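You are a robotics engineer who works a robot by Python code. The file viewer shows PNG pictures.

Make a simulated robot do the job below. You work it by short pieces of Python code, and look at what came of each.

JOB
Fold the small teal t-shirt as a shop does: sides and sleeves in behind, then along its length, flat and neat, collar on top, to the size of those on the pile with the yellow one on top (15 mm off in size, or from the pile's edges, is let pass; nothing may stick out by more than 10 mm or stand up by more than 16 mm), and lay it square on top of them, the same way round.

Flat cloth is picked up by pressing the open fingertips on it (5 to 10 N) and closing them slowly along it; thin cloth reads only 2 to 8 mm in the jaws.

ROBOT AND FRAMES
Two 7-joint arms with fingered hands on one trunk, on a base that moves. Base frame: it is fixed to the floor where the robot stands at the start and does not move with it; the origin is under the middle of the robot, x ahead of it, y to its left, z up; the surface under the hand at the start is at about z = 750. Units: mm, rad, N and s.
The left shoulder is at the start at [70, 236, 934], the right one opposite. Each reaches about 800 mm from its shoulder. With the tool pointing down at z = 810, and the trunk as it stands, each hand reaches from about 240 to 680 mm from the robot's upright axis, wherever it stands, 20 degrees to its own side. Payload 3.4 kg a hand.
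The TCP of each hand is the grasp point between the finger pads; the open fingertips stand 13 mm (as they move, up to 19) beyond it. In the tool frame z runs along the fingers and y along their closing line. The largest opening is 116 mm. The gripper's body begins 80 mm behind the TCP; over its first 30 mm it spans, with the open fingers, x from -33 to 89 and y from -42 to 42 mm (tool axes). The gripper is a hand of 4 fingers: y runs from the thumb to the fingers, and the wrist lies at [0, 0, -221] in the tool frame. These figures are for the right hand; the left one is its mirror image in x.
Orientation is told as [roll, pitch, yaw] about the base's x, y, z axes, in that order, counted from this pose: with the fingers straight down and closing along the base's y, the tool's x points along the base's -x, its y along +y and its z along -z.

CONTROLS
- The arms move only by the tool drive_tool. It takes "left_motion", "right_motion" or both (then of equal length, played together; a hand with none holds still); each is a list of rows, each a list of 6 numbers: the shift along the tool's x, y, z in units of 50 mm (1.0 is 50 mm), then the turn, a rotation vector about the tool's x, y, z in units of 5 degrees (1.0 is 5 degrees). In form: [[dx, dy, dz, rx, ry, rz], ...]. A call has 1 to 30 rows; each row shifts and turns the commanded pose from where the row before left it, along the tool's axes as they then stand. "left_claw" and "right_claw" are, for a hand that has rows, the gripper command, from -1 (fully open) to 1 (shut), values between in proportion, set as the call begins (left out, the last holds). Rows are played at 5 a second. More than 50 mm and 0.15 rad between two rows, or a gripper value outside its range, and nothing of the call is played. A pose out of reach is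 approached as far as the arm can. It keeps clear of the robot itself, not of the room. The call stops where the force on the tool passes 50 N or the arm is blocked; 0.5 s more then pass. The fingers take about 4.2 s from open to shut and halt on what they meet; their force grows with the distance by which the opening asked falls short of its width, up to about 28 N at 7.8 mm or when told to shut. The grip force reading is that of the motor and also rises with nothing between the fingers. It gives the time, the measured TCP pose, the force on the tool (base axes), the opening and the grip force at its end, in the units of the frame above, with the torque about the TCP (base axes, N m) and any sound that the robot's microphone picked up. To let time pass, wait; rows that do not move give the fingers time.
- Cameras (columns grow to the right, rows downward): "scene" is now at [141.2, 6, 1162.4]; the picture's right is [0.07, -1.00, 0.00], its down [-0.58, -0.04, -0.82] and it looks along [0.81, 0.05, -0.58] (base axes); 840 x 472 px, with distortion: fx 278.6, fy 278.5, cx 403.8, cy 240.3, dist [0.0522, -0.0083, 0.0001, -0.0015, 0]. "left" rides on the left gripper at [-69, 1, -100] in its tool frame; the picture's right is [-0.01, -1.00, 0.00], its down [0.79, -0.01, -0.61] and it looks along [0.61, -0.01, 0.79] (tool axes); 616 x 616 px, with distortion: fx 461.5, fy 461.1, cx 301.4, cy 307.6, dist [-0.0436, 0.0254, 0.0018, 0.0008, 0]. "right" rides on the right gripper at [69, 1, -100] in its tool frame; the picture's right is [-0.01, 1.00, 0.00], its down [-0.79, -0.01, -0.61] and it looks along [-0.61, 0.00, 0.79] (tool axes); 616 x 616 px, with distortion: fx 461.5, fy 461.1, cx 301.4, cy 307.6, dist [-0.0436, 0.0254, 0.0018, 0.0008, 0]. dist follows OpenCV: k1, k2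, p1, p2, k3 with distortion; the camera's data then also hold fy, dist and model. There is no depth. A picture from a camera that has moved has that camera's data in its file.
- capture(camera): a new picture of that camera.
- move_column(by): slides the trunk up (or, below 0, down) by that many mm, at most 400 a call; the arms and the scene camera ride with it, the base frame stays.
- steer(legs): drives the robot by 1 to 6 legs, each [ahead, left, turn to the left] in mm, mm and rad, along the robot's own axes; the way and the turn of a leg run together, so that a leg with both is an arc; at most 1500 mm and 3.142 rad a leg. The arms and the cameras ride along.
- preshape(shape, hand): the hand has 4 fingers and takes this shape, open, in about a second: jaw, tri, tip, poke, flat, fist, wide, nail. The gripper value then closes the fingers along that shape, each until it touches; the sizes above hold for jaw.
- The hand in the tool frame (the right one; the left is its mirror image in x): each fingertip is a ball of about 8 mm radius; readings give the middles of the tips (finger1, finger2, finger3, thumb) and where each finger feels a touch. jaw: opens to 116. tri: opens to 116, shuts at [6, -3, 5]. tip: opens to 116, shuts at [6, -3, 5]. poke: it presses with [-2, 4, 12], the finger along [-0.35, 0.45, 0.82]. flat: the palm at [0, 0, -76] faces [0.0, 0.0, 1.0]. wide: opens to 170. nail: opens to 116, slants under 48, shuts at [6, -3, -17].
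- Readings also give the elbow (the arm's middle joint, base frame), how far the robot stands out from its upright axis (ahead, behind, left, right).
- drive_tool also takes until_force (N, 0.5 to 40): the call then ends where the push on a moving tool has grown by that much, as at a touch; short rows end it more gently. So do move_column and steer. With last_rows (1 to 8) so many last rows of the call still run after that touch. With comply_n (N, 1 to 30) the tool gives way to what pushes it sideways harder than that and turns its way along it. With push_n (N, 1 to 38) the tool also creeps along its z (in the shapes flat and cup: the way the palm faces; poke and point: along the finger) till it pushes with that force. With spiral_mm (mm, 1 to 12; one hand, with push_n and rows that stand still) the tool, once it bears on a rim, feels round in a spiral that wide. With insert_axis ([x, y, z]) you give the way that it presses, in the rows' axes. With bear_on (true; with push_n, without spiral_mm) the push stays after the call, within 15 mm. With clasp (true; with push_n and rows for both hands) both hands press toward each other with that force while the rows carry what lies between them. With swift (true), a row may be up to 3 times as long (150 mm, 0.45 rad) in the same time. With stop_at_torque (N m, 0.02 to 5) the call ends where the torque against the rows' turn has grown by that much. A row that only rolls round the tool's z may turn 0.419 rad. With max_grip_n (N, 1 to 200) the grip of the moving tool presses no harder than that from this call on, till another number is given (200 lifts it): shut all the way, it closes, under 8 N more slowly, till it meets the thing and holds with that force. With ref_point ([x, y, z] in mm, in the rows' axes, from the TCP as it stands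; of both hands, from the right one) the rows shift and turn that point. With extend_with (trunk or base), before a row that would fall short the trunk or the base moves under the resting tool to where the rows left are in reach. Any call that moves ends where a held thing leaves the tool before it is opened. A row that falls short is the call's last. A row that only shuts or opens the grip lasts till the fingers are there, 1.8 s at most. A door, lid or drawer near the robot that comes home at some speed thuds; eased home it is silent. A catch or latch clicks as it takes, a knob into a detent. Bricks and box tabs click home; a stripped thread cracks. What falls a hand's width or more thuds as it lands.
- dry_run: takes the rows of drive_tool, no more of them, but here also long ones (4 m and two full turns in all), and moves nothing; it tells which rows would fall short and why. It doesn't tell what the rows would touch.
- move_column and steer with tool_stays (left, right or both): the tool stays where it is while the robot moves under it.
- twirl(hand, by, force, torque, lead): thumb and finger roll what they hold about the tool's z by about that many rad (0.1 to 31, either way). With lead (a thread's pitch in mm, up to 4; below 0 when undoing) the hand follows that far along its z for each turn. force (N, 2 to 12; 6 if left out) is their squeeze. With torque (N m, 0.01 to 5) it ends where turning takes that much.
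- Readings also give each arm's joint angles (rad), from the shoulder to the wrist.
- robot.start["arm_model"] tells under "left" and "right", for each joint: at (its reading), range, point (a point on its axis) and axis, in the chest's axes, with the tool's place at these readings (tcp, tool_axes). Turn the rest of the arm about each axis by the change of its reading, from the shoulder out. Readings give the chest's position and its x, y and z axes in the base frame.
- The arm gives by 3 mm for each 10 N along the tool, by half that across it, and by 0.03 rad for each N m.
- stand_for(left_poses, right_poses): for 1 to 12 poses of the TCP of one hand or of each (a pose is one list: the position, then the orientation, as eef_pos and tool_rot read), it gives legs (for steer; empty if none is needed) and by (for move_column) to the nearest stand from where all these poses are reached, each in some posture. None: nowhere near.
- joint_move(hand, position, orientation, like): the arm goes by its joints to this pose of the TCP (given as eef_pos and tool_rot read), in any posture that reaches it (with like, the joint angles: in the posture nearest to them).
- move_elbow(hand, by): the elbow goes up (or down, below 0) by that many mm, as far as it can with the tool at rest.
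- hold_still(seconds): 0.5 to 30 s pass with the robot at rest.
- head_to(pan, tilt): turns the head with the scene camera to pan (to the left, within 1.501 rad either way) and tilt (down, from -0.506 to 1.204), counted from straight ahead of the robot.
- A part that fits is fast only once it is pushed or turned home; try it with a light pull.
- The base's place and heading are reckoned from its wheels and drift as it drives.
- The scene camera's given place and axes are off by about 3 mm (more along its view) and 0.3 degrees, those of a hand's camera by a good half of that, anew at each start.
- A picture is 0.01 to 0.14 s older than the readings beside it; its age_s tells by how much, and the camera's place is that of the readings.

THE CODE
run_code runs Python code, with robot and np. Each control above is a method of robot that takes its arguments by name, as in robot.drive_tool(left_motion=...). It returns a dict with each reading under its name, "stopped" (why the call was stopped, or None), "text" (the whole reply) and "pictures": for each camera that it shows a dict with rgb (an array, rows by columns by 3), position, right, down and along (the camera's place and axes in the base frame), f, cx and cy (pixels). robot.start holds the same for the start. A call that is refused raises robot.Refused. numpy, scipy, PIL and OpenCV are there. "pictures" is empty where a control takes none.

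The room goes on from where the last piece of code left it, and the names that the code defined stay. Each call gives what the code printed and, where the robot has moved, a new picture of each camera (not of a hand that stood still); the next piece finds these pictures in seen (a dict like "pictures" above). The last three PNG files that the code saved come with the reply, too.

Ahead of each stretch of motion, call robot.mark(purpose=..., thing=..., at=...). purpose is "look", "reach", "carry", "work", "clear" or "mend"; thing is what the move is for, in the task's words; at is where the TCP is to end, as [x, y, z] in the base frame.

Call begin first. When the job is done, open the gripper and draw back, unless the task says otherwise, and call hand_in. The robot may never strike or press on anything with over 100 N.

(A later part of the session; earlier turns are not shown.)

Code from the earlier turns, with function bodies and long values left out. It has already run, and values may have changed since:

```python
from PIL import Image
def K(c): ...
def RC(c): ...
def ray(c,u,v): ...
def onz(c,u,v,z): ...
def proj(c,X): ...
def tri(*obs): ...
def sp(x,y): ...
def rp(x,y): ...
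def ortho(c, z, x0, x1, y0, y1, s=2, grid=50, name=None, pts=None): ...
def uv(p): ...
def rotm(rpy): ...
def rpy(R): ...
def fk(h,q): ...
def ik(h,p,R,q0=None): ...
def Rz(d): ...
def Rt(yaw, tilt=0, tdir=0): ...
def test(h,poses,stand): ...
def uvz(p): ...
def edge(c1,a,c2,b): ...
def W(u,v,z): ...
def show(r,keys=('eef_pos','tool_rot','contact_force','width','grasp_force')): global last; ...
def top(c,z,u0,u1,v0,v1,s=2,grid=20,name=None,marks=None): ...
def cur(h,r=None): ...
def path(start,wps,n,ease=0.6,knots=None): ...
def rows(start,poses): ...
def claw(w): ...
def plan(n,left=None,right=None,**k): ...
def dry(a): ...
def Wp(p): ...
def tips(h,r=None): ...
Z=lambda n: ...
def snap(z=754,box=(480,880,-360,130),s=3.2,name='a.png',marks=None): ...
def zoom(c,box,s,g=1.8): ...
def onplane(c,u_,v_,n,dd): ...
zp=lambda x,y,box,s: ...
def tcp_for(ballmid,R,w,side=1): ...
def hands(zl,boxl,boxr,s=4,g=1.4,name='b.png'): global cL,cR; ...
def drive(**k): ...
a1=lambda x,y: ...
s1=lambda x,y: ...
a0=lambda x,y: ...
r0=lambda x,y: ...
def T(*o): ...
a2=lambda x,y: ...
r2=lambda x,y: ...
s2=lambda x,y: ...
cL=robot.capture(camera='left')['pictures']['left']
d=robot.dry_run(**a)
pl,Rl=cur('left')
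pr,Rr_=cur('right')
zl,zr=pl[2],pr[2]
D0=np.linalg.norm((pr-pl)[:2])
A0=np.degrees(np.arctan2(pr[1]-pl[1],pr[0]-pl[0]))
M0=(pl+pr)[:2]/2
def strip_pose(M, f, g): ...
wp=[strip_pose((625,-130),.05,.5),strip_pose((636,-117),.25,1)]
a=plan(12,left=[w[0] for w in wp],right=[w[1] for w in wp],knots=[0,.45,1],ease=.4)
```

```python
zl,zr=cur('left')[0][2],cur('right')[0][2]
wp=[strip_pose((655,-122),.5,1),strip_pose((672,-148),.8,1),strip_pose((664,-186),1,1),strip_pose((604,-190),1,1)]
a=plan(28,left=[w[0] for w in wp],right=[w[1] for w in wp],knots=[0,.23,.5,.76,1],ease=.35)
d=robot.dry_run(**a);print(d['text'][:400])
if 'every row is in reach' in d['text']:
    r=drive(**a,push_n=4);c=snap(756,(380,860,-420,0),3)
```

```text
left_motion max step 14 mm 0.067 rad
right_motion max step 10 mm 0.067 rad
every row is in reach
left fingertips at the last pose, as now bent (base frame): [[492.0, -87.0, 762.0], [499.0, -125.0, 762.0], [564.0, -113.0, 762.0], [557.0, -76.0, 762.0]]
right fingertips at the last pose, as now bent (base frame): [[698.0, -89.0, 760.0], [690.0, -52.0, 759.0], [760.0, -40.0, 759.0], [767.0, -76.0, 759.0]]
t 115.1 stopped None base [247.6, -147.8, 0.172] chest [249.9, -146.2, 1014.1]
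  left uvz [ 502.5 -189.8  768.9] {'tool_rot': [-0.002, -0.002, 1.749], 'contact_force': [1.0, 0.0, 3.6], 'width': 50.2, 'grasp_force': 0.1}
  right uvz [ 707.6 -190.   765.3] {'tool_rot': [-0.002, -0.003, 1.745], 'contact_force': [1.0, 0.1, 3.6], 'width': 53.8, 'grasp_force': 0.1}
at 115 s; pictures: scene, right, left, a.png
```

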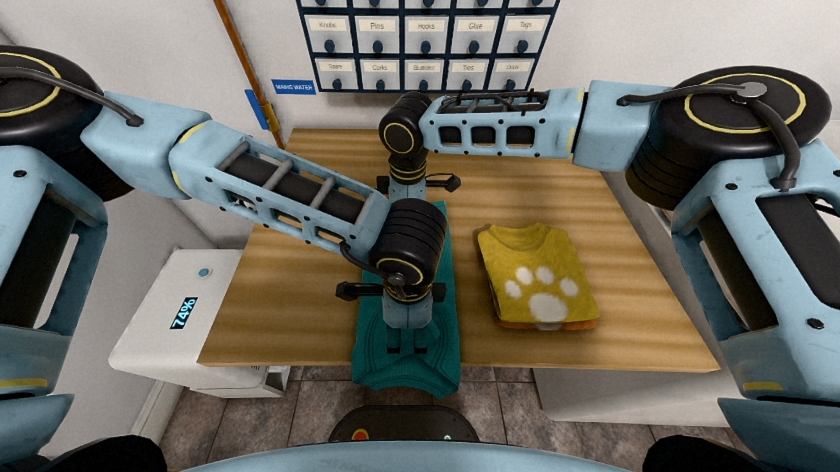

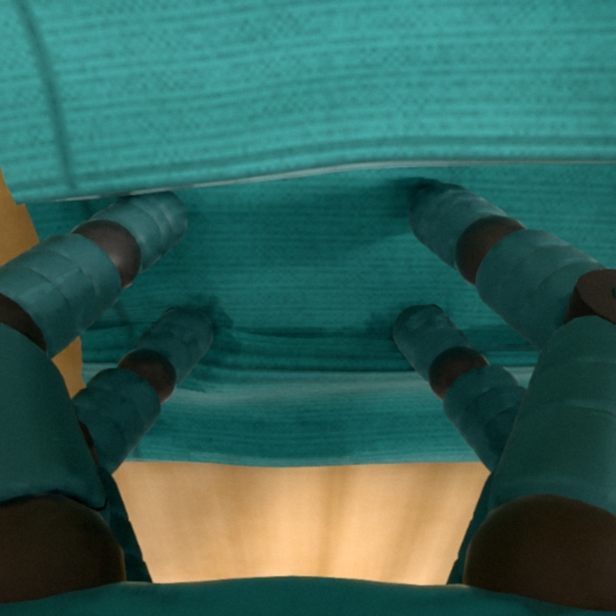

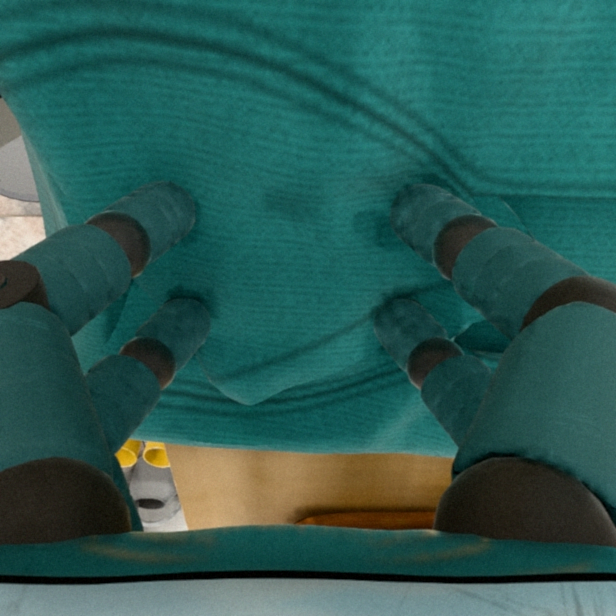

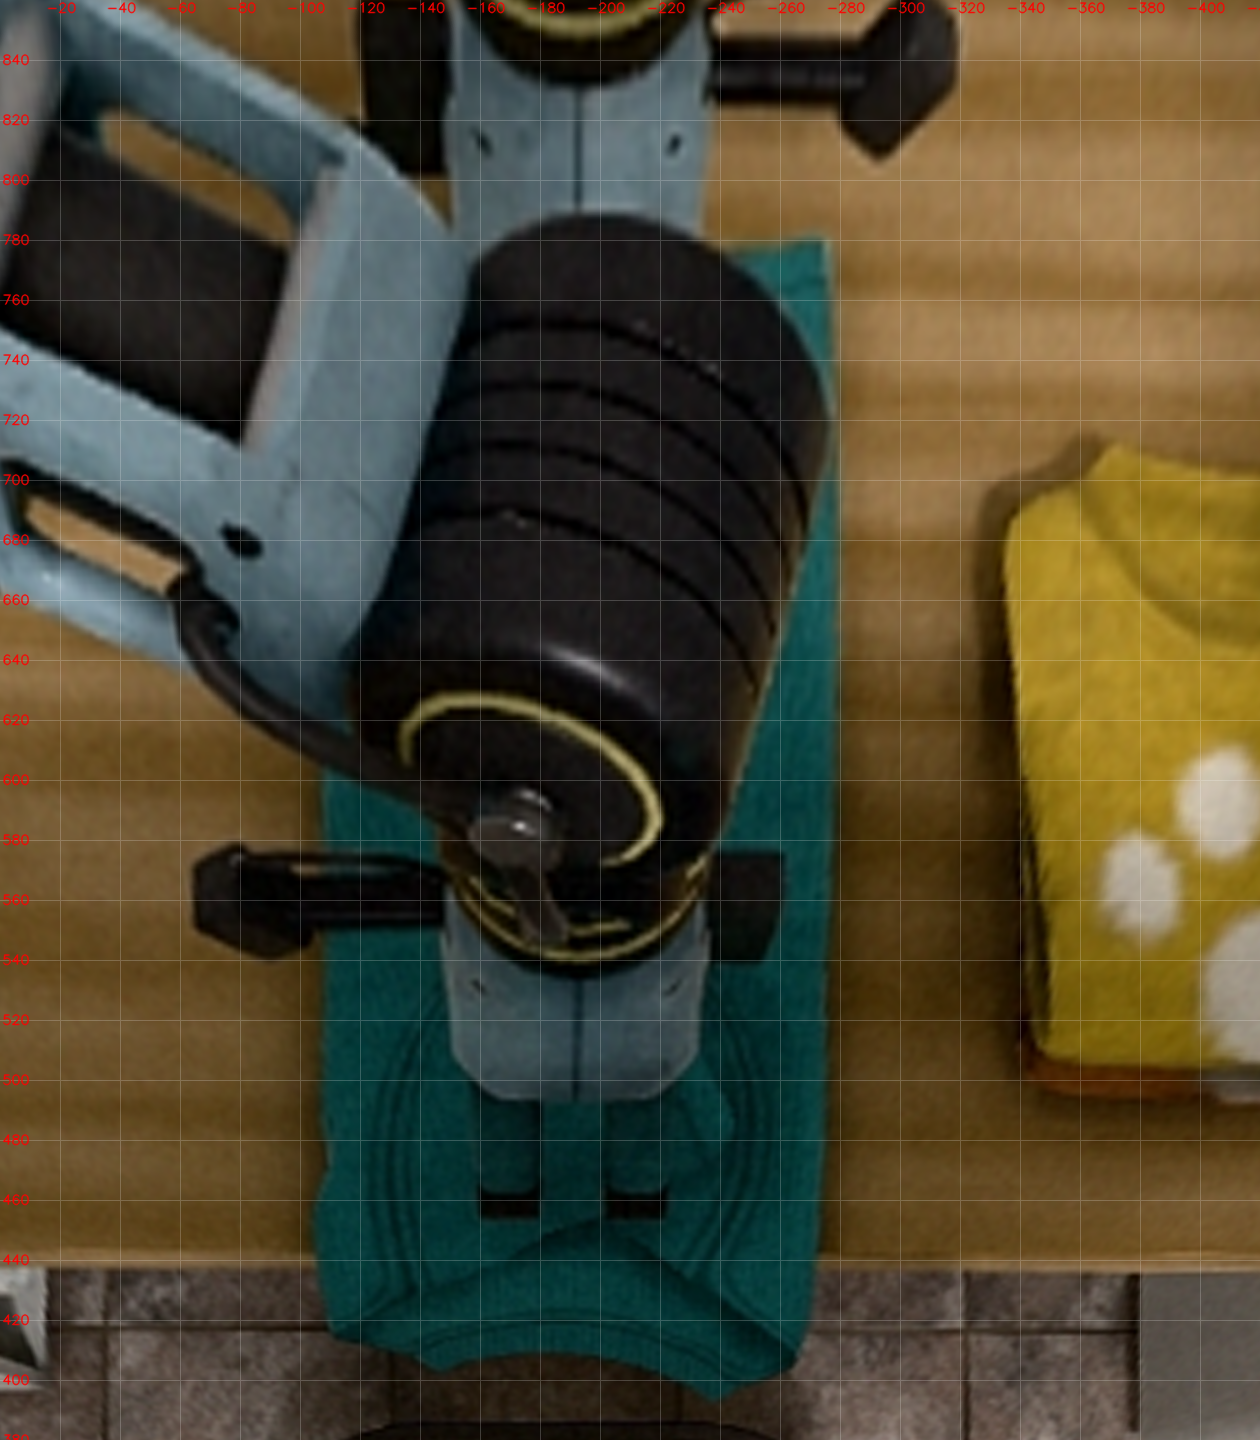

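```python
pl,Rl=cur('left');pr,Rr_=cur('right')
a=plan(15,left=[(pl+[2,1,24],Rt(90)),((600,-140,820),Rt(90)),((756,-127.5,797),Rt(90))],right=[(pr+[0,-1,24],Rt(90)),((735,-238,804),Rt(90)),((756,-250.5,797),Rt(90))],knots=[0,.17,.52,1],ease=.5)
d=robot.dry_run(**a);print(d['text'][:500])
if 'every row is in reach' in d['text']:
    robot.mark(purpose='reach',thing='hem corners of the teal t-shirt',at=Wp((756,-190,768)))
    r=drive(**a,left_claw=claw(35),right_claw=claw(35));c=snap(756,(380,860,-420,0),3)
    hands(756,(680,840,-290,-80),(680,840,-300,-90),4.2,1.2)
```

```text
left_motion max step 33 mm 0.002 rad
right_motion max step 17 mm 0.001 rad
every row is in reach
left fingertips at the last pose, as now bent (base frame): [[731.0, 18.0, 790.0], [738.0, -20.0, 790.0], [803.0, -8.0, 790.0], [796.0, 28.0, 791.0]]
right fingertips at the last pose, as now bent (base frame): [[756.0, -140.0, 792.0], [750.0, -103.0, 791.0], [817.0, -91.0, 792.0], [825.0, -127.0, 791.0]]
t 116.4 stopped stopped in row 5 (left hand): the held thing left the tool; the commanded pose is now the measured one base [247.5, -147.8, 0.172] chest [250.0, -146.2, 1014.1]
  left uvz [ 509.5 -185.8  797.1] {'tool_rot': [-0.002, -0.002, 1.747], 'contact_force': [0.0, -1.3, 0.3], 'width': 32.4, 'grasp_force': 0.1}
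  right uvz [ 708.4 -194.4  791.3] {'tool_rot': [0.002, -0.003, 1.745], 'contact_force': [0.2, -0.2, -0.2], 'width': 34.2, 'grasp_force': 0.2}
at 117 s; pictures: scene, right, left, a.png, b.png
```

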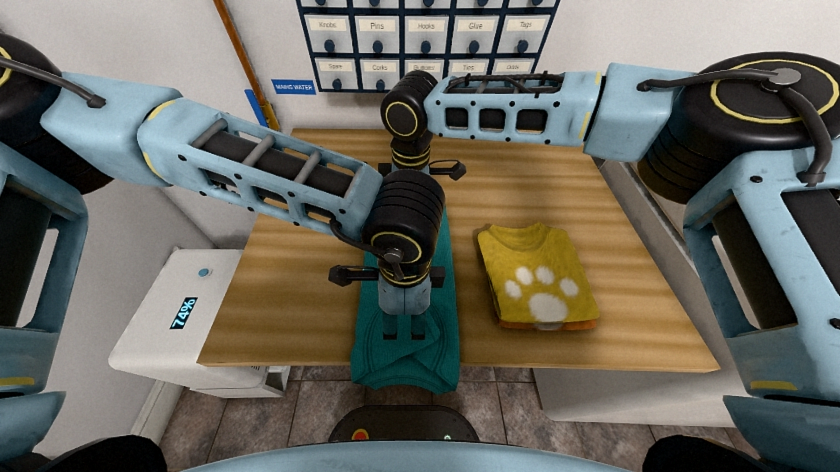

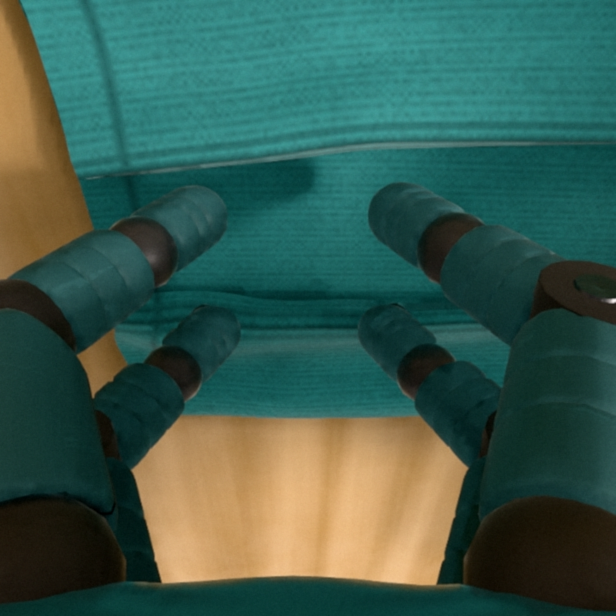

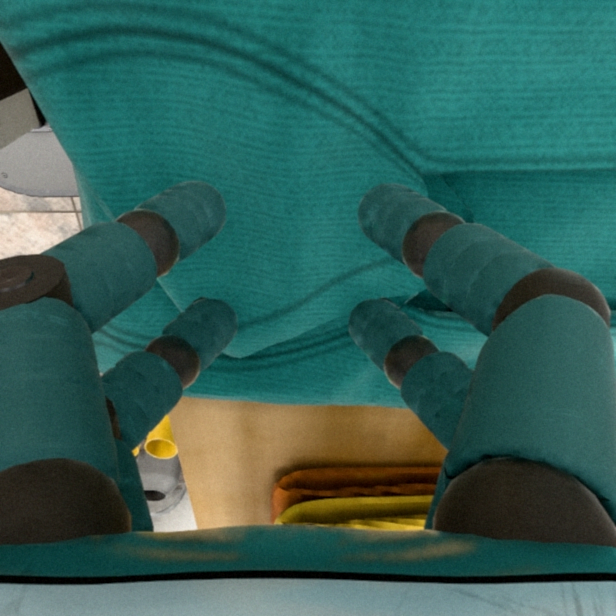

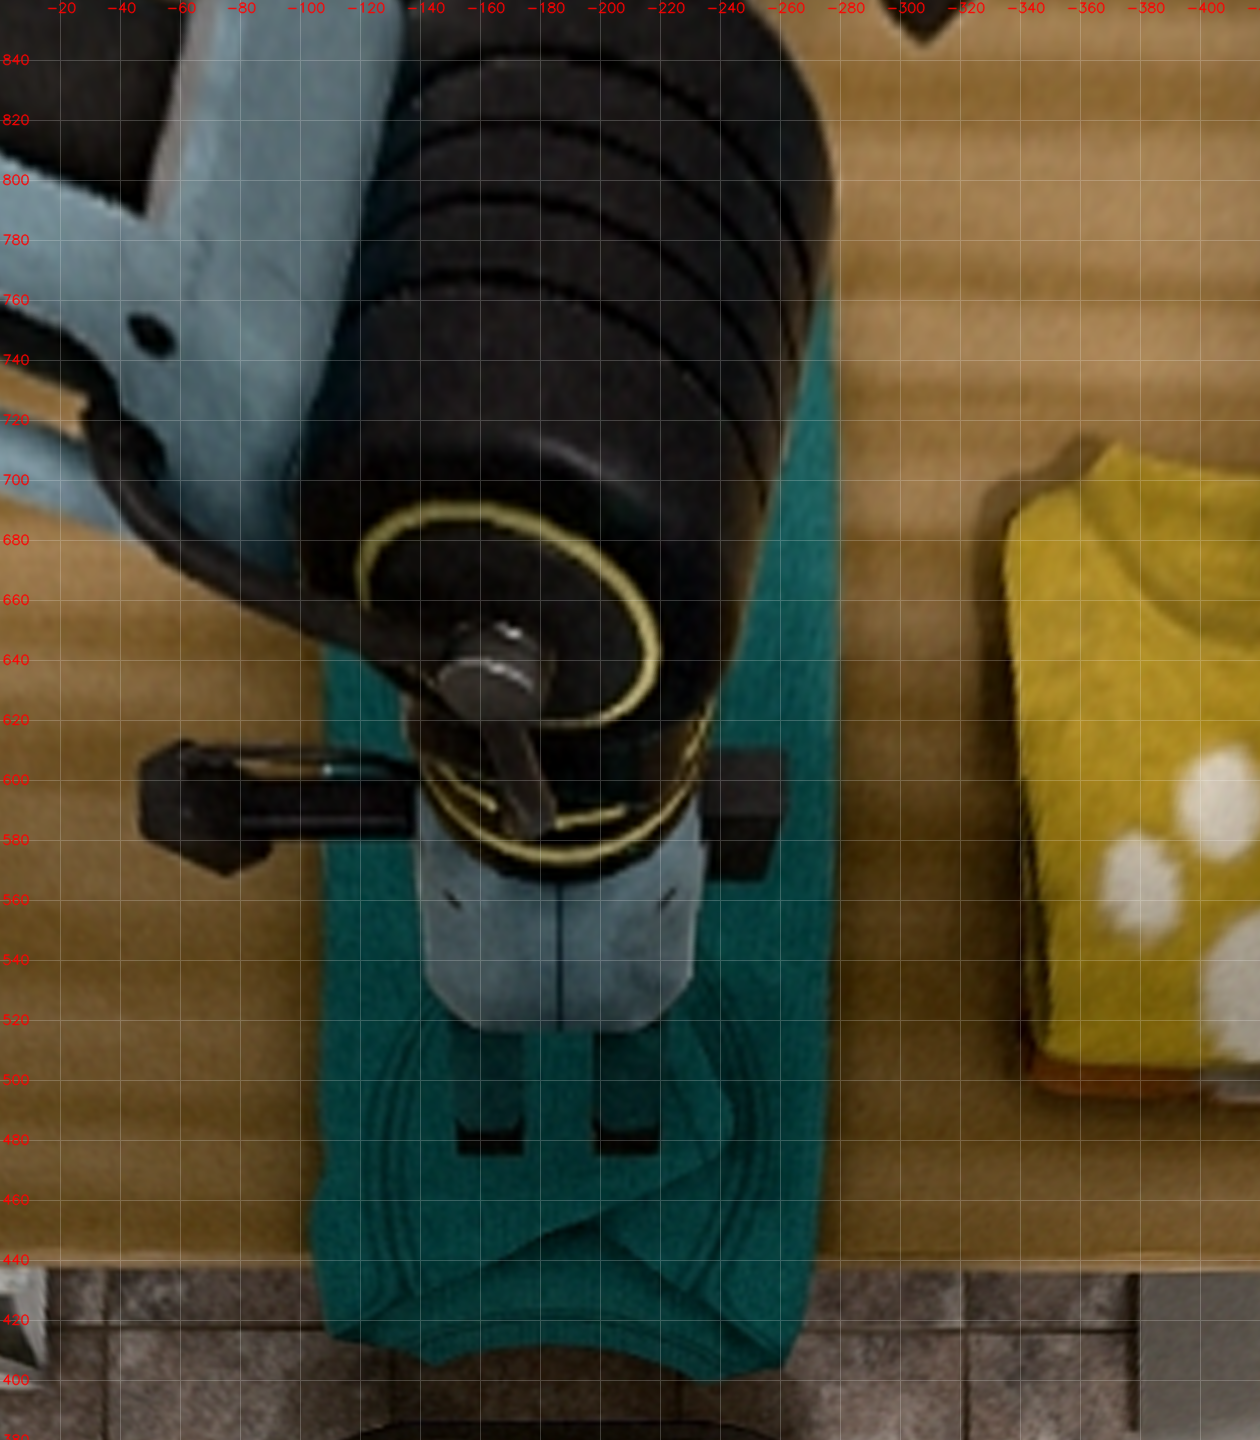

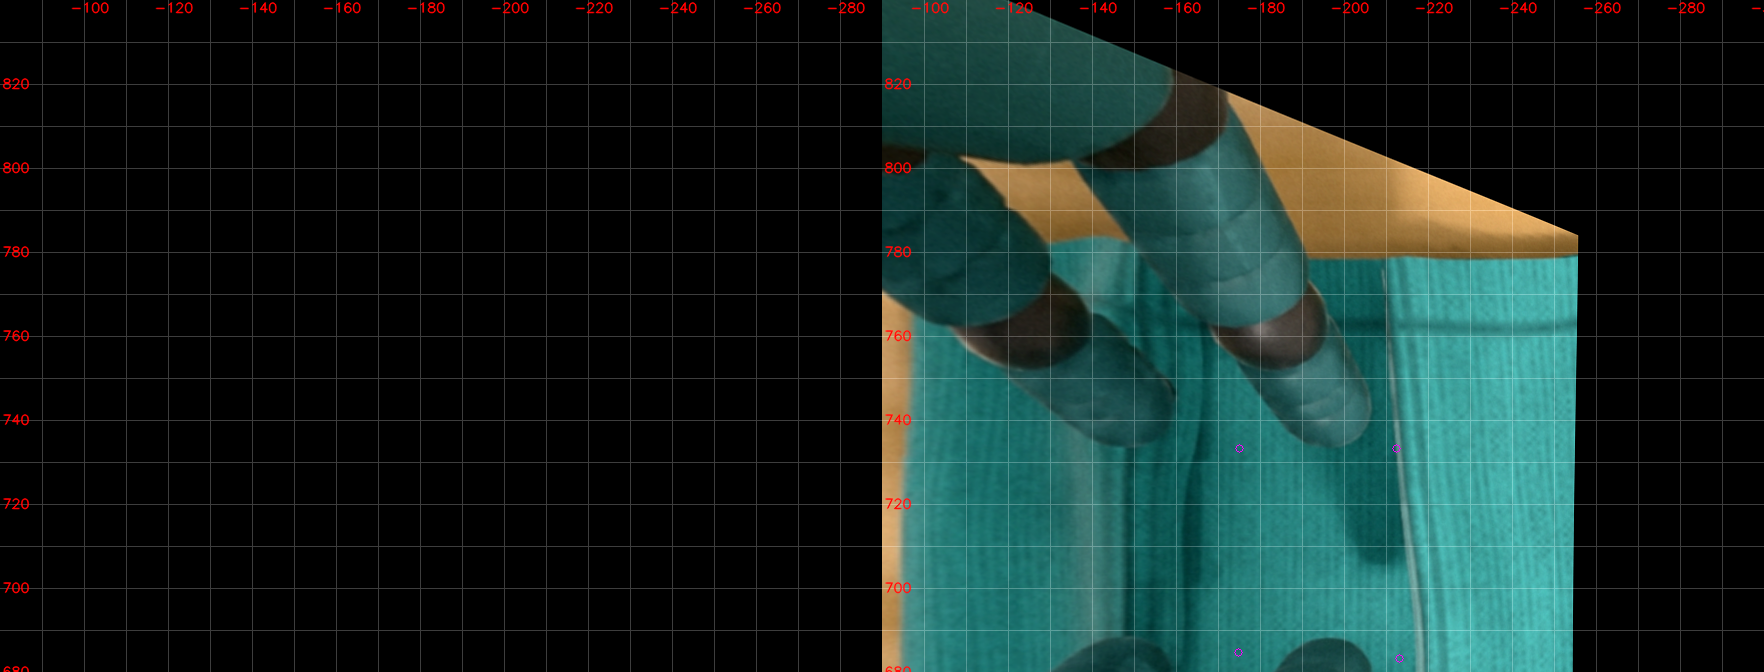

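```python
a=plan(12,left=[((600,-142,818),Rt(90)),((755,-127.5,797),Rt(90))],right=[((735,-238,802),Rt(90)),((755,-250.5,797),Rt(90))],knots=[0,.42,1],ease=.5)
r=drive(**a,left_claw=claw(35),right_claw=claw(35));c=snap(756,(380,860,-420,0),3)
hands(756,(680,840,-290,-80),(680,840,-300,-90),4.2,1.2)
```

```text
left_motion max step 26 mm 0.001 rad
right_motion max step 12 mm 0.001 rad
t 119.5 stopped None base [247.6, -147.8, 0.172] chest [250.6, -146.0, 1014.1]
  left uvz [ 755.2 -127.8  797. ] {'tool_rot': [0.002, -0.002, 1.747], 'contact_force': [0.1, -0.1, 0.4], 'width': 33.2, 'grasp_force': 0.1}
  right uvz [ 755.  -250.1  797.3] {'tool_rot': [0.002, -0.002, 1.745], 'contact_force': [0.1, -0.1, 0.3], 'width': 34.2, 'grasp_force': 0.0}
at 120 s; pictures: scene, right, left, a.png, b.png
```

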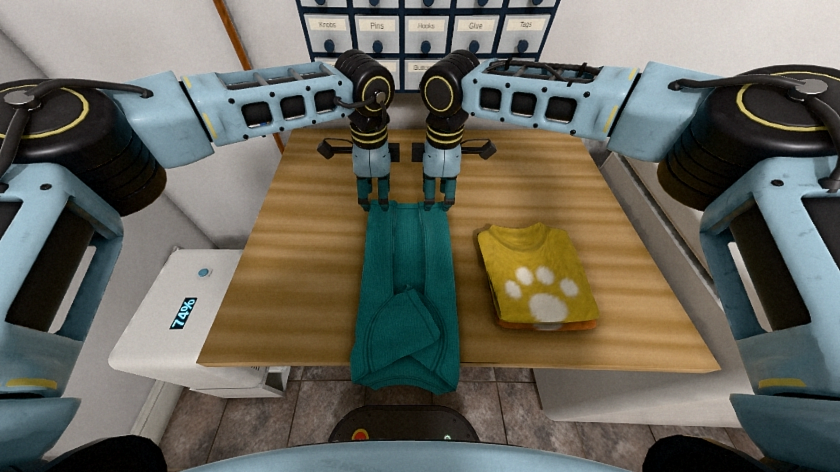

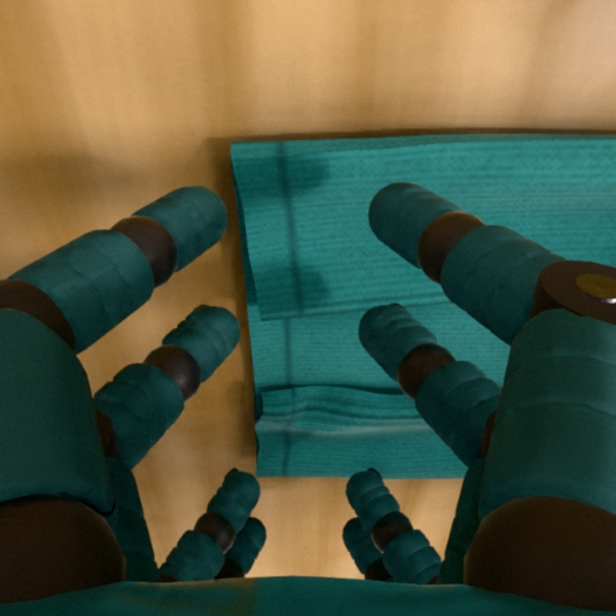

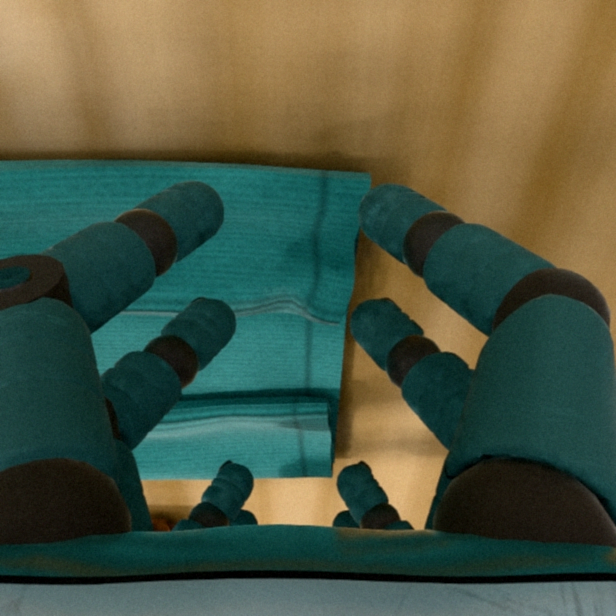

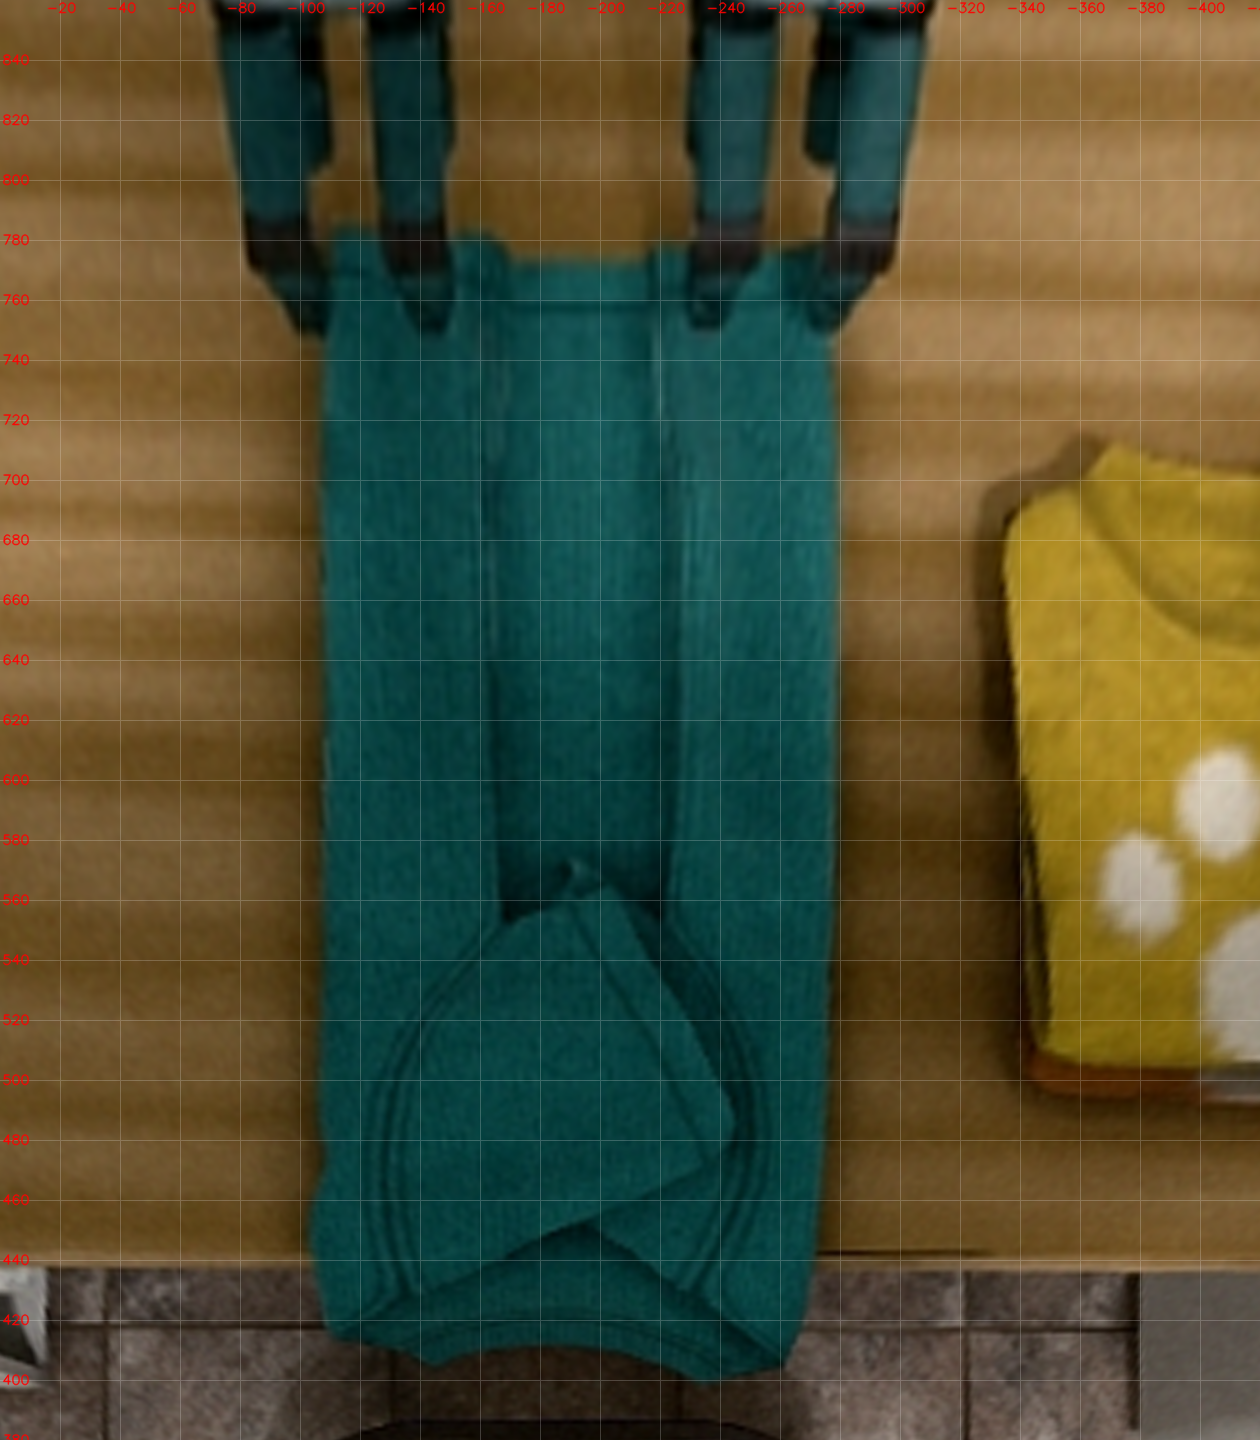

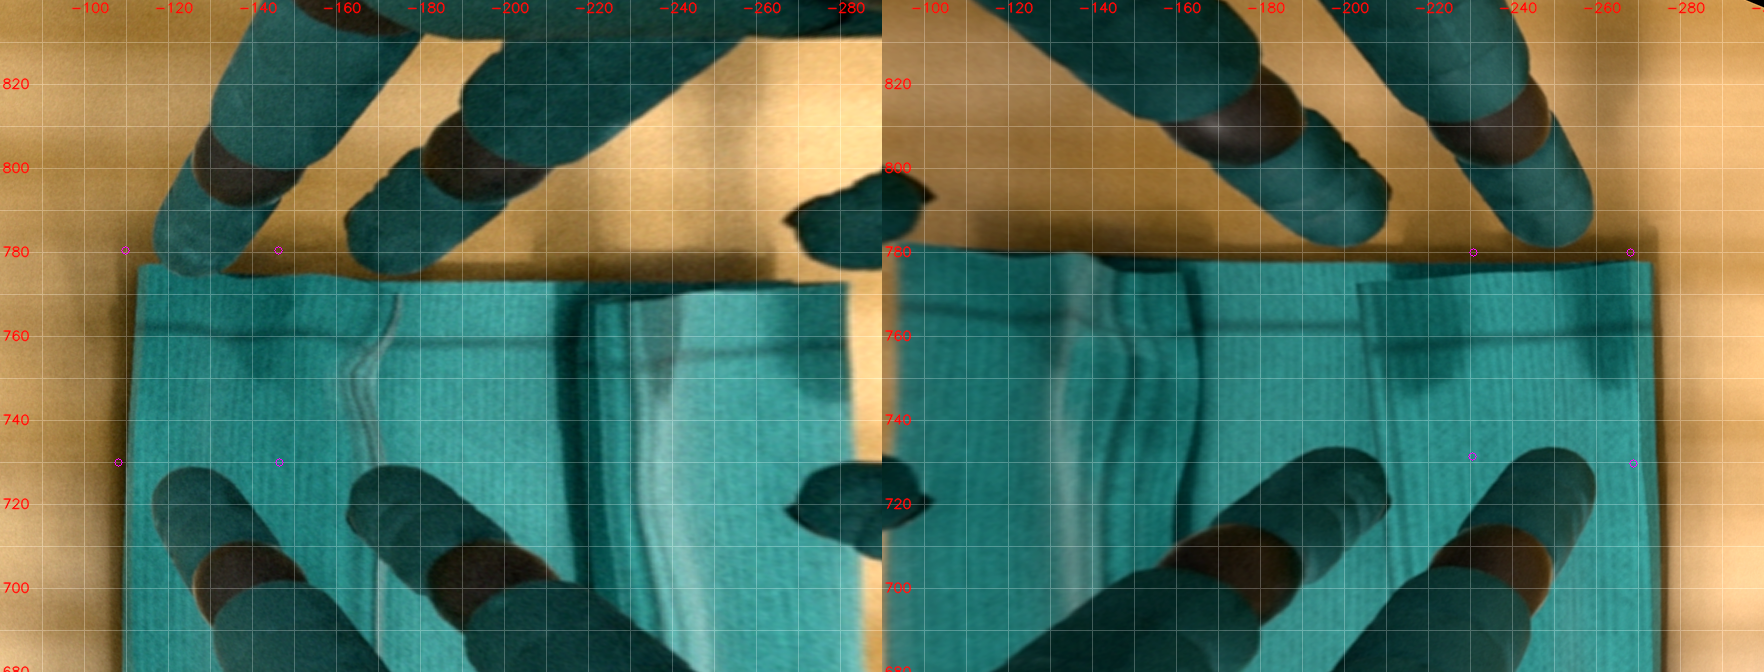

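```python
a=plan(4,left=[((752,-133.5,771),Rt(90))],right=[((750.5,-250.5,771),Rt(90))])
d=robot.dry_run(**a);print(d['text'][:200])
assert 'every row is in reach' in d['text']
r=drive(**a)
r=drive(left_motion=Z(5),right_motion=Z(5),push_n=7)
robot.mark(purpose='work',thing='pinch up the hem of the teal t-shirt',at=Wp((741,-192,767)))
m=[[0,10/6/50,0,0,0,0]]*6+Z(2)
r=drive(left_motion=m,right_motion=m,push_n=7,left_claw=1,right_claw=1);c=snap(756,(380,860,-420,0),3)
cL=robot.capture(camera='left')['pictures']['left'];cR=robot.capture(camera='right')['pictures']['right']
Image.fromarray(np.hstack([zoom(cL,(170,110,450,500),3,1.7),zoom(cR,(170,110,450,500),3,1.7)])).save('b.png')
```

```text
left_motion max step 8 mm 0.001 rad
right_motion max step 8 mm 0.001 rad
every row is in reach
left fingertips at the last pose, as now bent (base frame): [[736.0, 13.0, 766.0], [743.0, -24.0, 766.0], [792.0, -15.0, 766.0], [786.0, 21.0, 766.0]]
right fingertips at the las
t 120.9 stopped None base [247.6, -147.8, 0.172] chest [250.5, -146.0, 1013.6]
  left uvz [ 752.1 -133.5  771.1] {'tool_rot': [0.0, -0.002, 1.747], 'contact_force': [-0.4, 0.0, 0.6], 'width': 33.2, 'grasp_force': 0.1}
  right uvz [ 750.6 -250.7  771. ] {'tool_rot': [0.002, -0.002, 1.745], 'contact_force': [0.3, -0.1, 1.0], 'width': 34.2, 'grasp_force': 0.0}
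t 122.5 stopped None base [247.6, -147.7, 0.172] chest [249.7, -146.0, 1013.7]
  left uvz [ 751.9 -133.6  766.6] {'tool_rot': [0.002, 0.0, 1.747], 'contact_force': [0.6, 0.5, 6.1], 'width': 34.0, 'grasp_force': 0.0}
  right uvz [ 750.2 -251.   766.9] {'tool_rot': [0.002, -0.002, 1.745], 'contact_force': [0.0, 0.4, 3.3], 'width': 34.8, 'grasp_force': 0.1}
t 124.8 stopped None base [247.6, -147.7, 0.172] chest [249.0, -146.2, 1013.6]
  left uvz [ 741.1 -134.3  767.4] {'tool_rot': [0.0, 0.0, 1.747], 'contact_force': [-0.3, -1.1, 5.5], 'width': 0.0, 'grasp_force': 27.8}
  right uvz [ 739.4 -250.4  766.4] {'tool_rot': [0.0, 0.002, 1.745], 'contact_force': [-0.6, 0.3, 6.1], 'width': 0.0, 'grasp_force': 27.9}
at 125 s; pictures: scene, right, left, a.png, b.png
```

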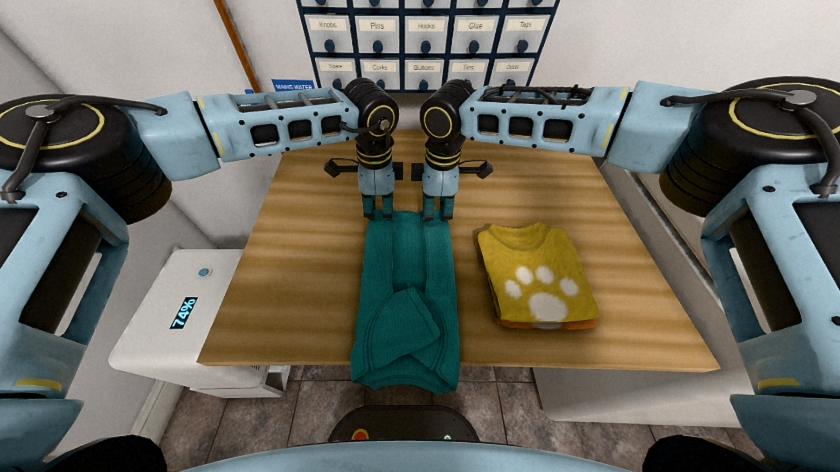

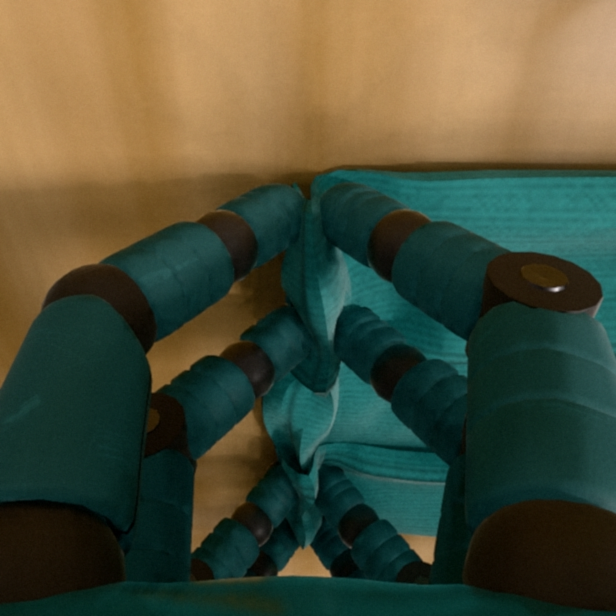

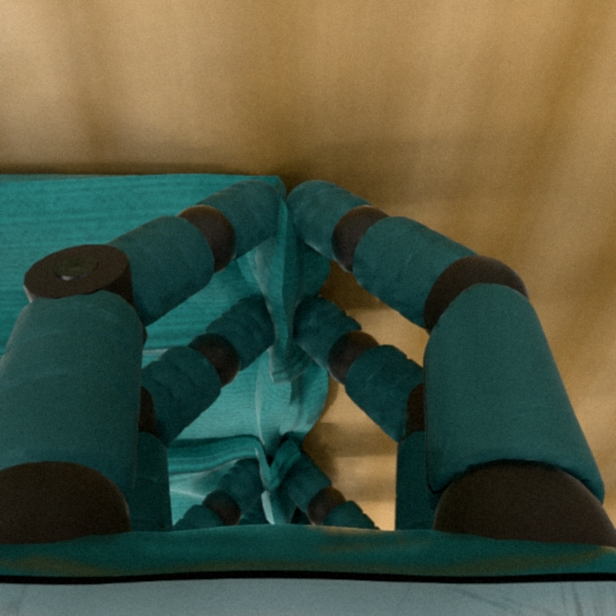

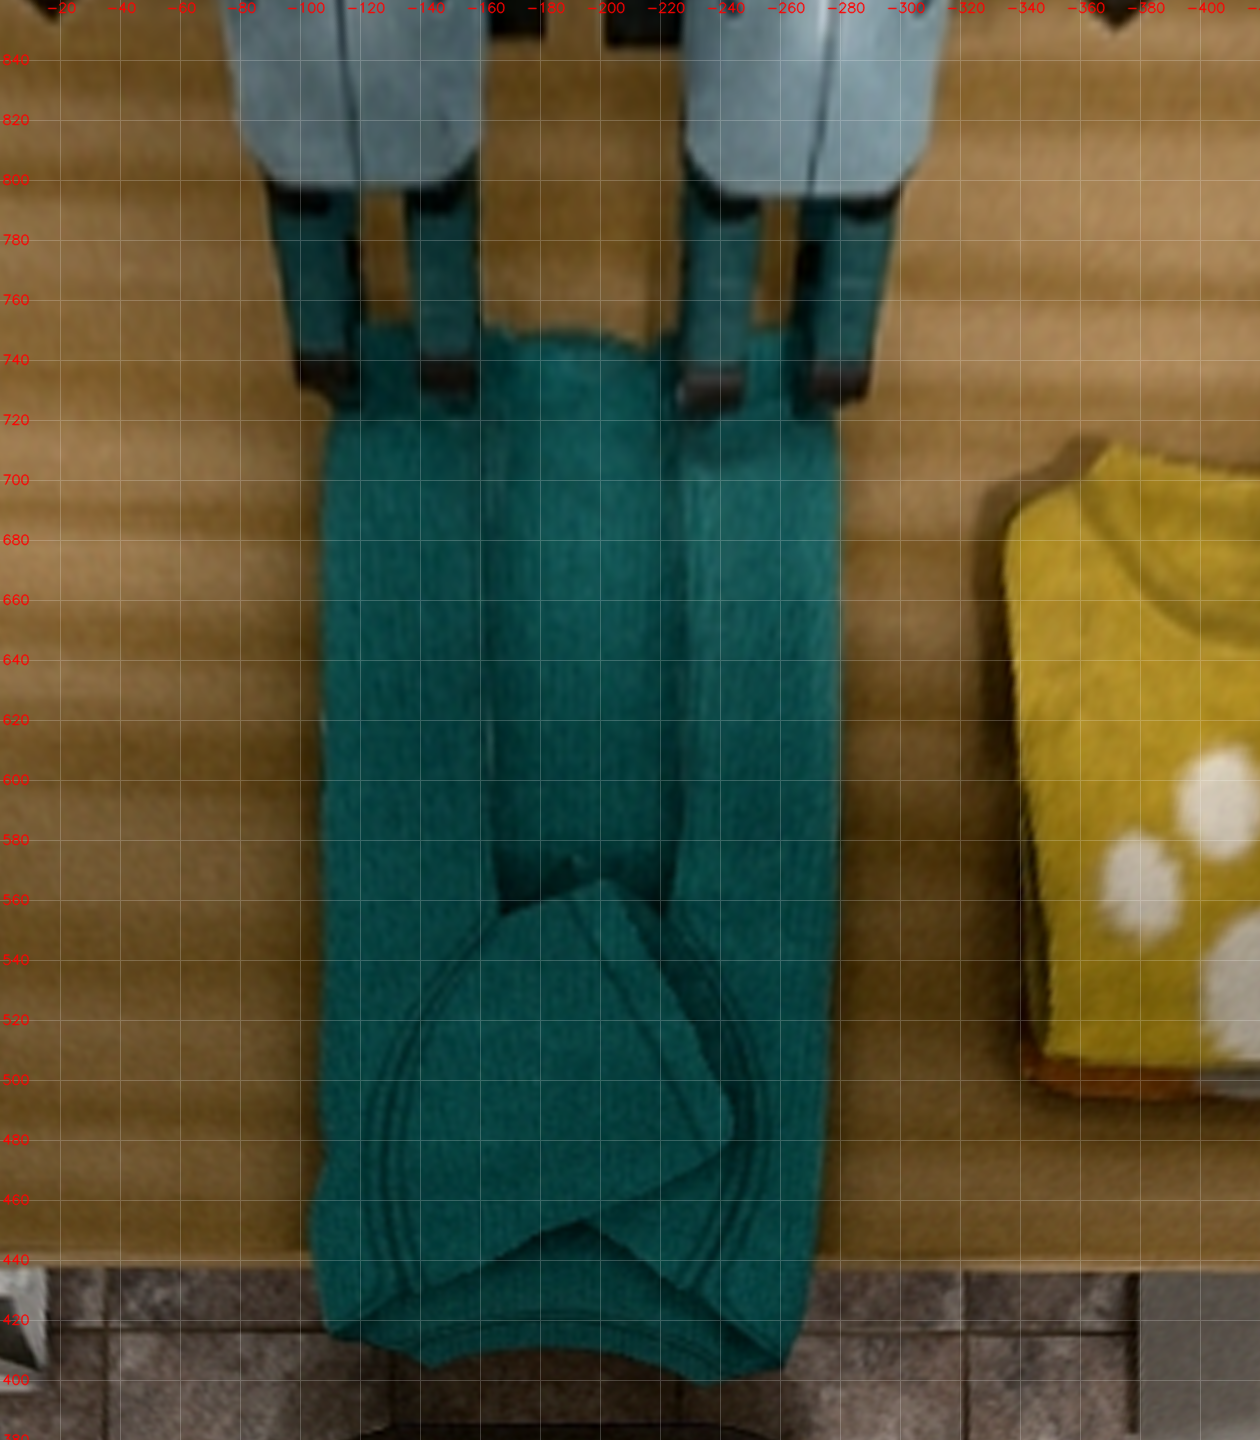

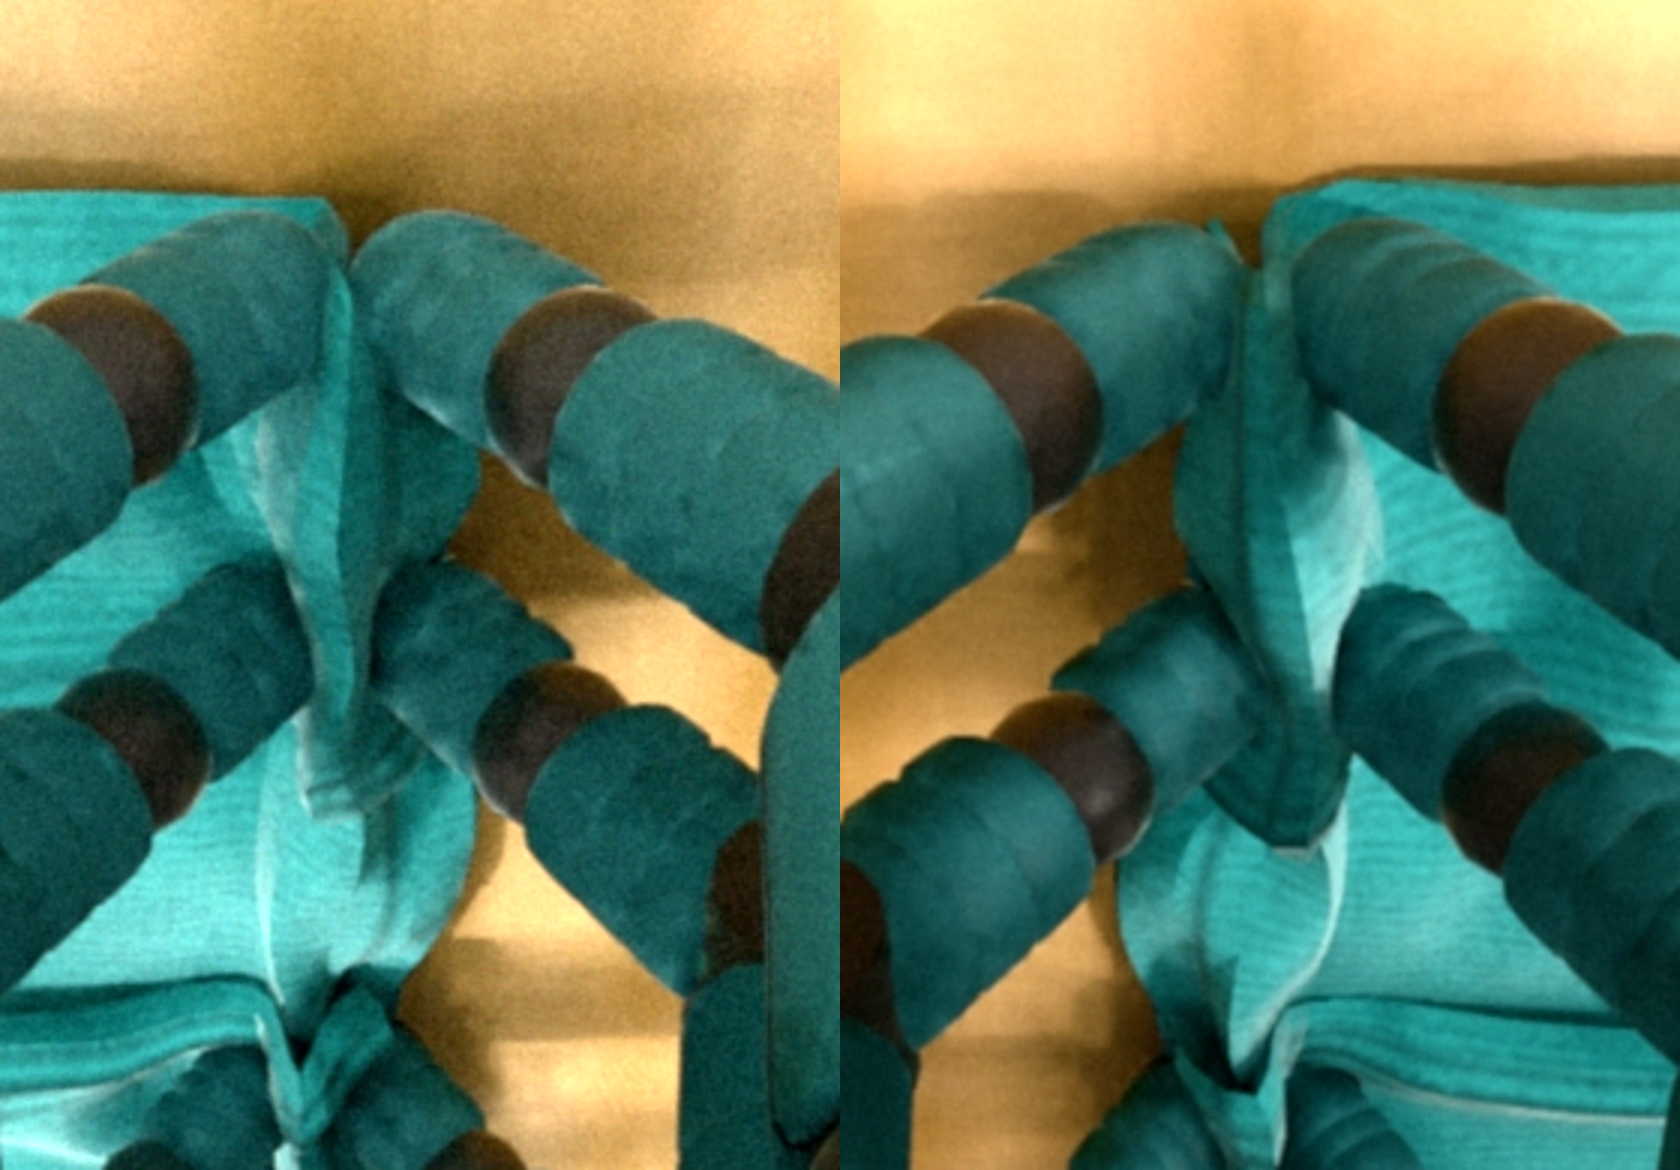

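```python
def both(u,z,tilt,vc,half=58.3,du=0.7): return ((u+du,vc+half,z),Rt(90,tilt,0)),((u-du,vc-half,z),Rt(90,tilt,0))
wp=[both(734,782,1,-192),both(672,848,10,-191),both(594,921,20,-189)]
a=plan(15,left=[w[0] for w in wp],right=[w[1] for w in wp],knots=[0,.1,.52,1],ease=.6)
d=robot.dry_run(**a);print(d['text'][:200])
assert 'every row is in reach' in d['text']
robot.mark(purpose='work',thing='fold the teal t-shirt in half along its length',at=Wp((452,-186,787)))
r=drive(**a);c=snap(756,(380,860,-420,0),3)
for u0 in (-10,40):
  for h,i in (('left',0),('right',1)):
    test(h,[(n,*both(*q)[i]) for n,q in (('top',(594,921,20,-189)),('rel',(452,787,35,-186)),('rel0',(440,785,0,-186)),('clamp60',(434,760,60,-186)),('clamp90',(434,750,90,-186)),('hang',(560,960,0,-186)))],(u0,-190,0,80))
```

```text
left_motion max step 20 mm 0.032 rad
right_motion max step 20 mm 0.032 rad
every row is in reach
left fingertips at the last pose, as now bent (base frame): [[598.0, -6.0, 909.0], [602.0, -44.0, 910.0], [620.0, -41.0, 916.0], [613.0, -4.0, 915.0]]
right fingertips at the las
t 128.5 stopped None base [247.6, -147.8, 0.172] chest [249.5, -146.2, 1014.3]
  left uvz [ 594.9 -129.   917.6] {'tool_rot': [-0.347, 0.0, 1.744], 'contact_force': [0.3, -1.2, 0.0], 'width': 0.0, 'grasp_force': 28.1}
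  right uvz [ 593.6 -248.3  918. ] {'tool_rot': [-0.346, 0.0, 1.744], 'contact_force': [0.8, 0.8, -0.4], 'width': 0.0, 'grasp_force': 28.2}
   left top err 0.0 margin 0.66 [ 2.    0.27 -1.86  1.24 -1.4   1.34  0.94] elbow [316. 283. 107.]
   left rel err 0.0 margin 0.33 [ 1.76  0.55 -1.9   2.18 -2.19  1.36  1.76] elbow [312. 355.  39.]
   left rel0 err 0.0 margin 0.58 [ 1.72  0.48 -1.77  1.74 -1.46  1.42  1.24] elbow [321. 337.  34.]
   left clamp60 err 0.0 margin 0.16 [ 1.85  0.22 -2.33  2.3  -2.71  1.57  2.41] elbow [333. 275.  58.]
   left clamp90 err 23.8 margin 0.00 [ 1.68 -0.16 -2.57  2.06 -2.86  2.01  2.7 ] elbow [336. 176.   7.]
   left hang err 0.0 margin 0.30 [ 2.02  0.08 -1.88  0.81 -1.07  1.7   0.68] elbow [318. 232. 113.]
   right top err 0.0 margin 0.64 [ 1.98  0.27 -1.82  1.25  1.7  -1.37 -2.19] elbow [ 319. -283.  101.]
   right rel err 0.0 margin 0.35 [ 1.69  0.53 -1.83  2.17  0.93 -1.42 -1.4 ] elbow [ 316. -351.   23.]
   right rel0 err 0.0 margin 0.57 [ 1.7   0.46 -1.74  1.73  1.67 -1.44 -1.89] elbow [ 324. -332.   29.]
   right clamp60 err 0.0 margin 0.23 [ 1.31  0.5  -1.91  2.28  0.09 -1.73 -1.26] elbow [ 309. -345.  -74.]
   right clamp90 err 0.0 margin 0.48 [ 0.51  0.55 -1.57  2.03 -1.06 -1.52 -1.5 ] elbow [ 189. -354. -216.]
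   right hang err 0.0 margin 0.24 [ 1.95  0.08 -1.71  0.79  1.92 -1.76 -2.42] elbow [ 324. -229.   99.]
   left top err 0.0 margin 0.66 [ 2.1   0.37 -1.9   1.52 -1.38  1.32  1.1 ] elbow [300. 310. 127.]
   left rel err 0.0 margin 0.17 [ 1.82  0.52 -1.95  2.34 -2.19  1.42  1.93] elbow [312. 349.  53.]
   left rel0 err 0.0 margin 0.56 [ 1.75  0.54 -1.78  1.95 -1.47  1.41  1.39] elbow [314. 352.  39.]
   left clamp60 err 0.0 margin 0.10 [ 1.88  0.08 -2.35  2.41 -2.63  1.7   2.57] elbow [335. 238.  65.]
   left clamp90 err 39.8 margin 0.00 [ 1.83 -0.4  -2.57  2.19 -2.53  2.01  2.95] elbow [311. 115.  42.]
   left hang err 0.0 margin 0.37 [ 2.11  0.26 -1.87  1.2  -1.03  1.63  0.88] elbow [304. 279. 134.]
   right top err 0.0 margin 0.63 [ 2.03  0.38 -1.81  1.52  1.69 -1.38 -2.03] elbow [ 306. -313.  113.]
   right rel err 0.0 margin 0.19 [ 1.77  0.5  -1.9   2.32  0.95 -1.46 -1.22] elbow [ 317. -344.   43.]
   right rel0 err 0.0 margin 0.57 [ 1.73  0.51 -1.76  1.94  1.66 -1.42 -1.73] elbow [ 317. -346.   35.]
   right clamp60 err 0.0 margin 0.12 [ 1.78  0.14 -2.28  2.39  0.46 -1.76 -0.67] elbow [ 339. -253.   38.]
   right clamp90 err 37.3 margin 0.00 [ 1.82 -0.4  -2.57  2.17  0.59 -2.01 -0.21] elbow [ 311. -115.   38.]
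   right hang err 0.0 margin 0.34 [ 2.06  0.25 -1.79  1.19  2.05 -1.67 -2.23] elbow [ 310. -276.  124.]
at 128 s; pictures: scene, right, left, a.png
```

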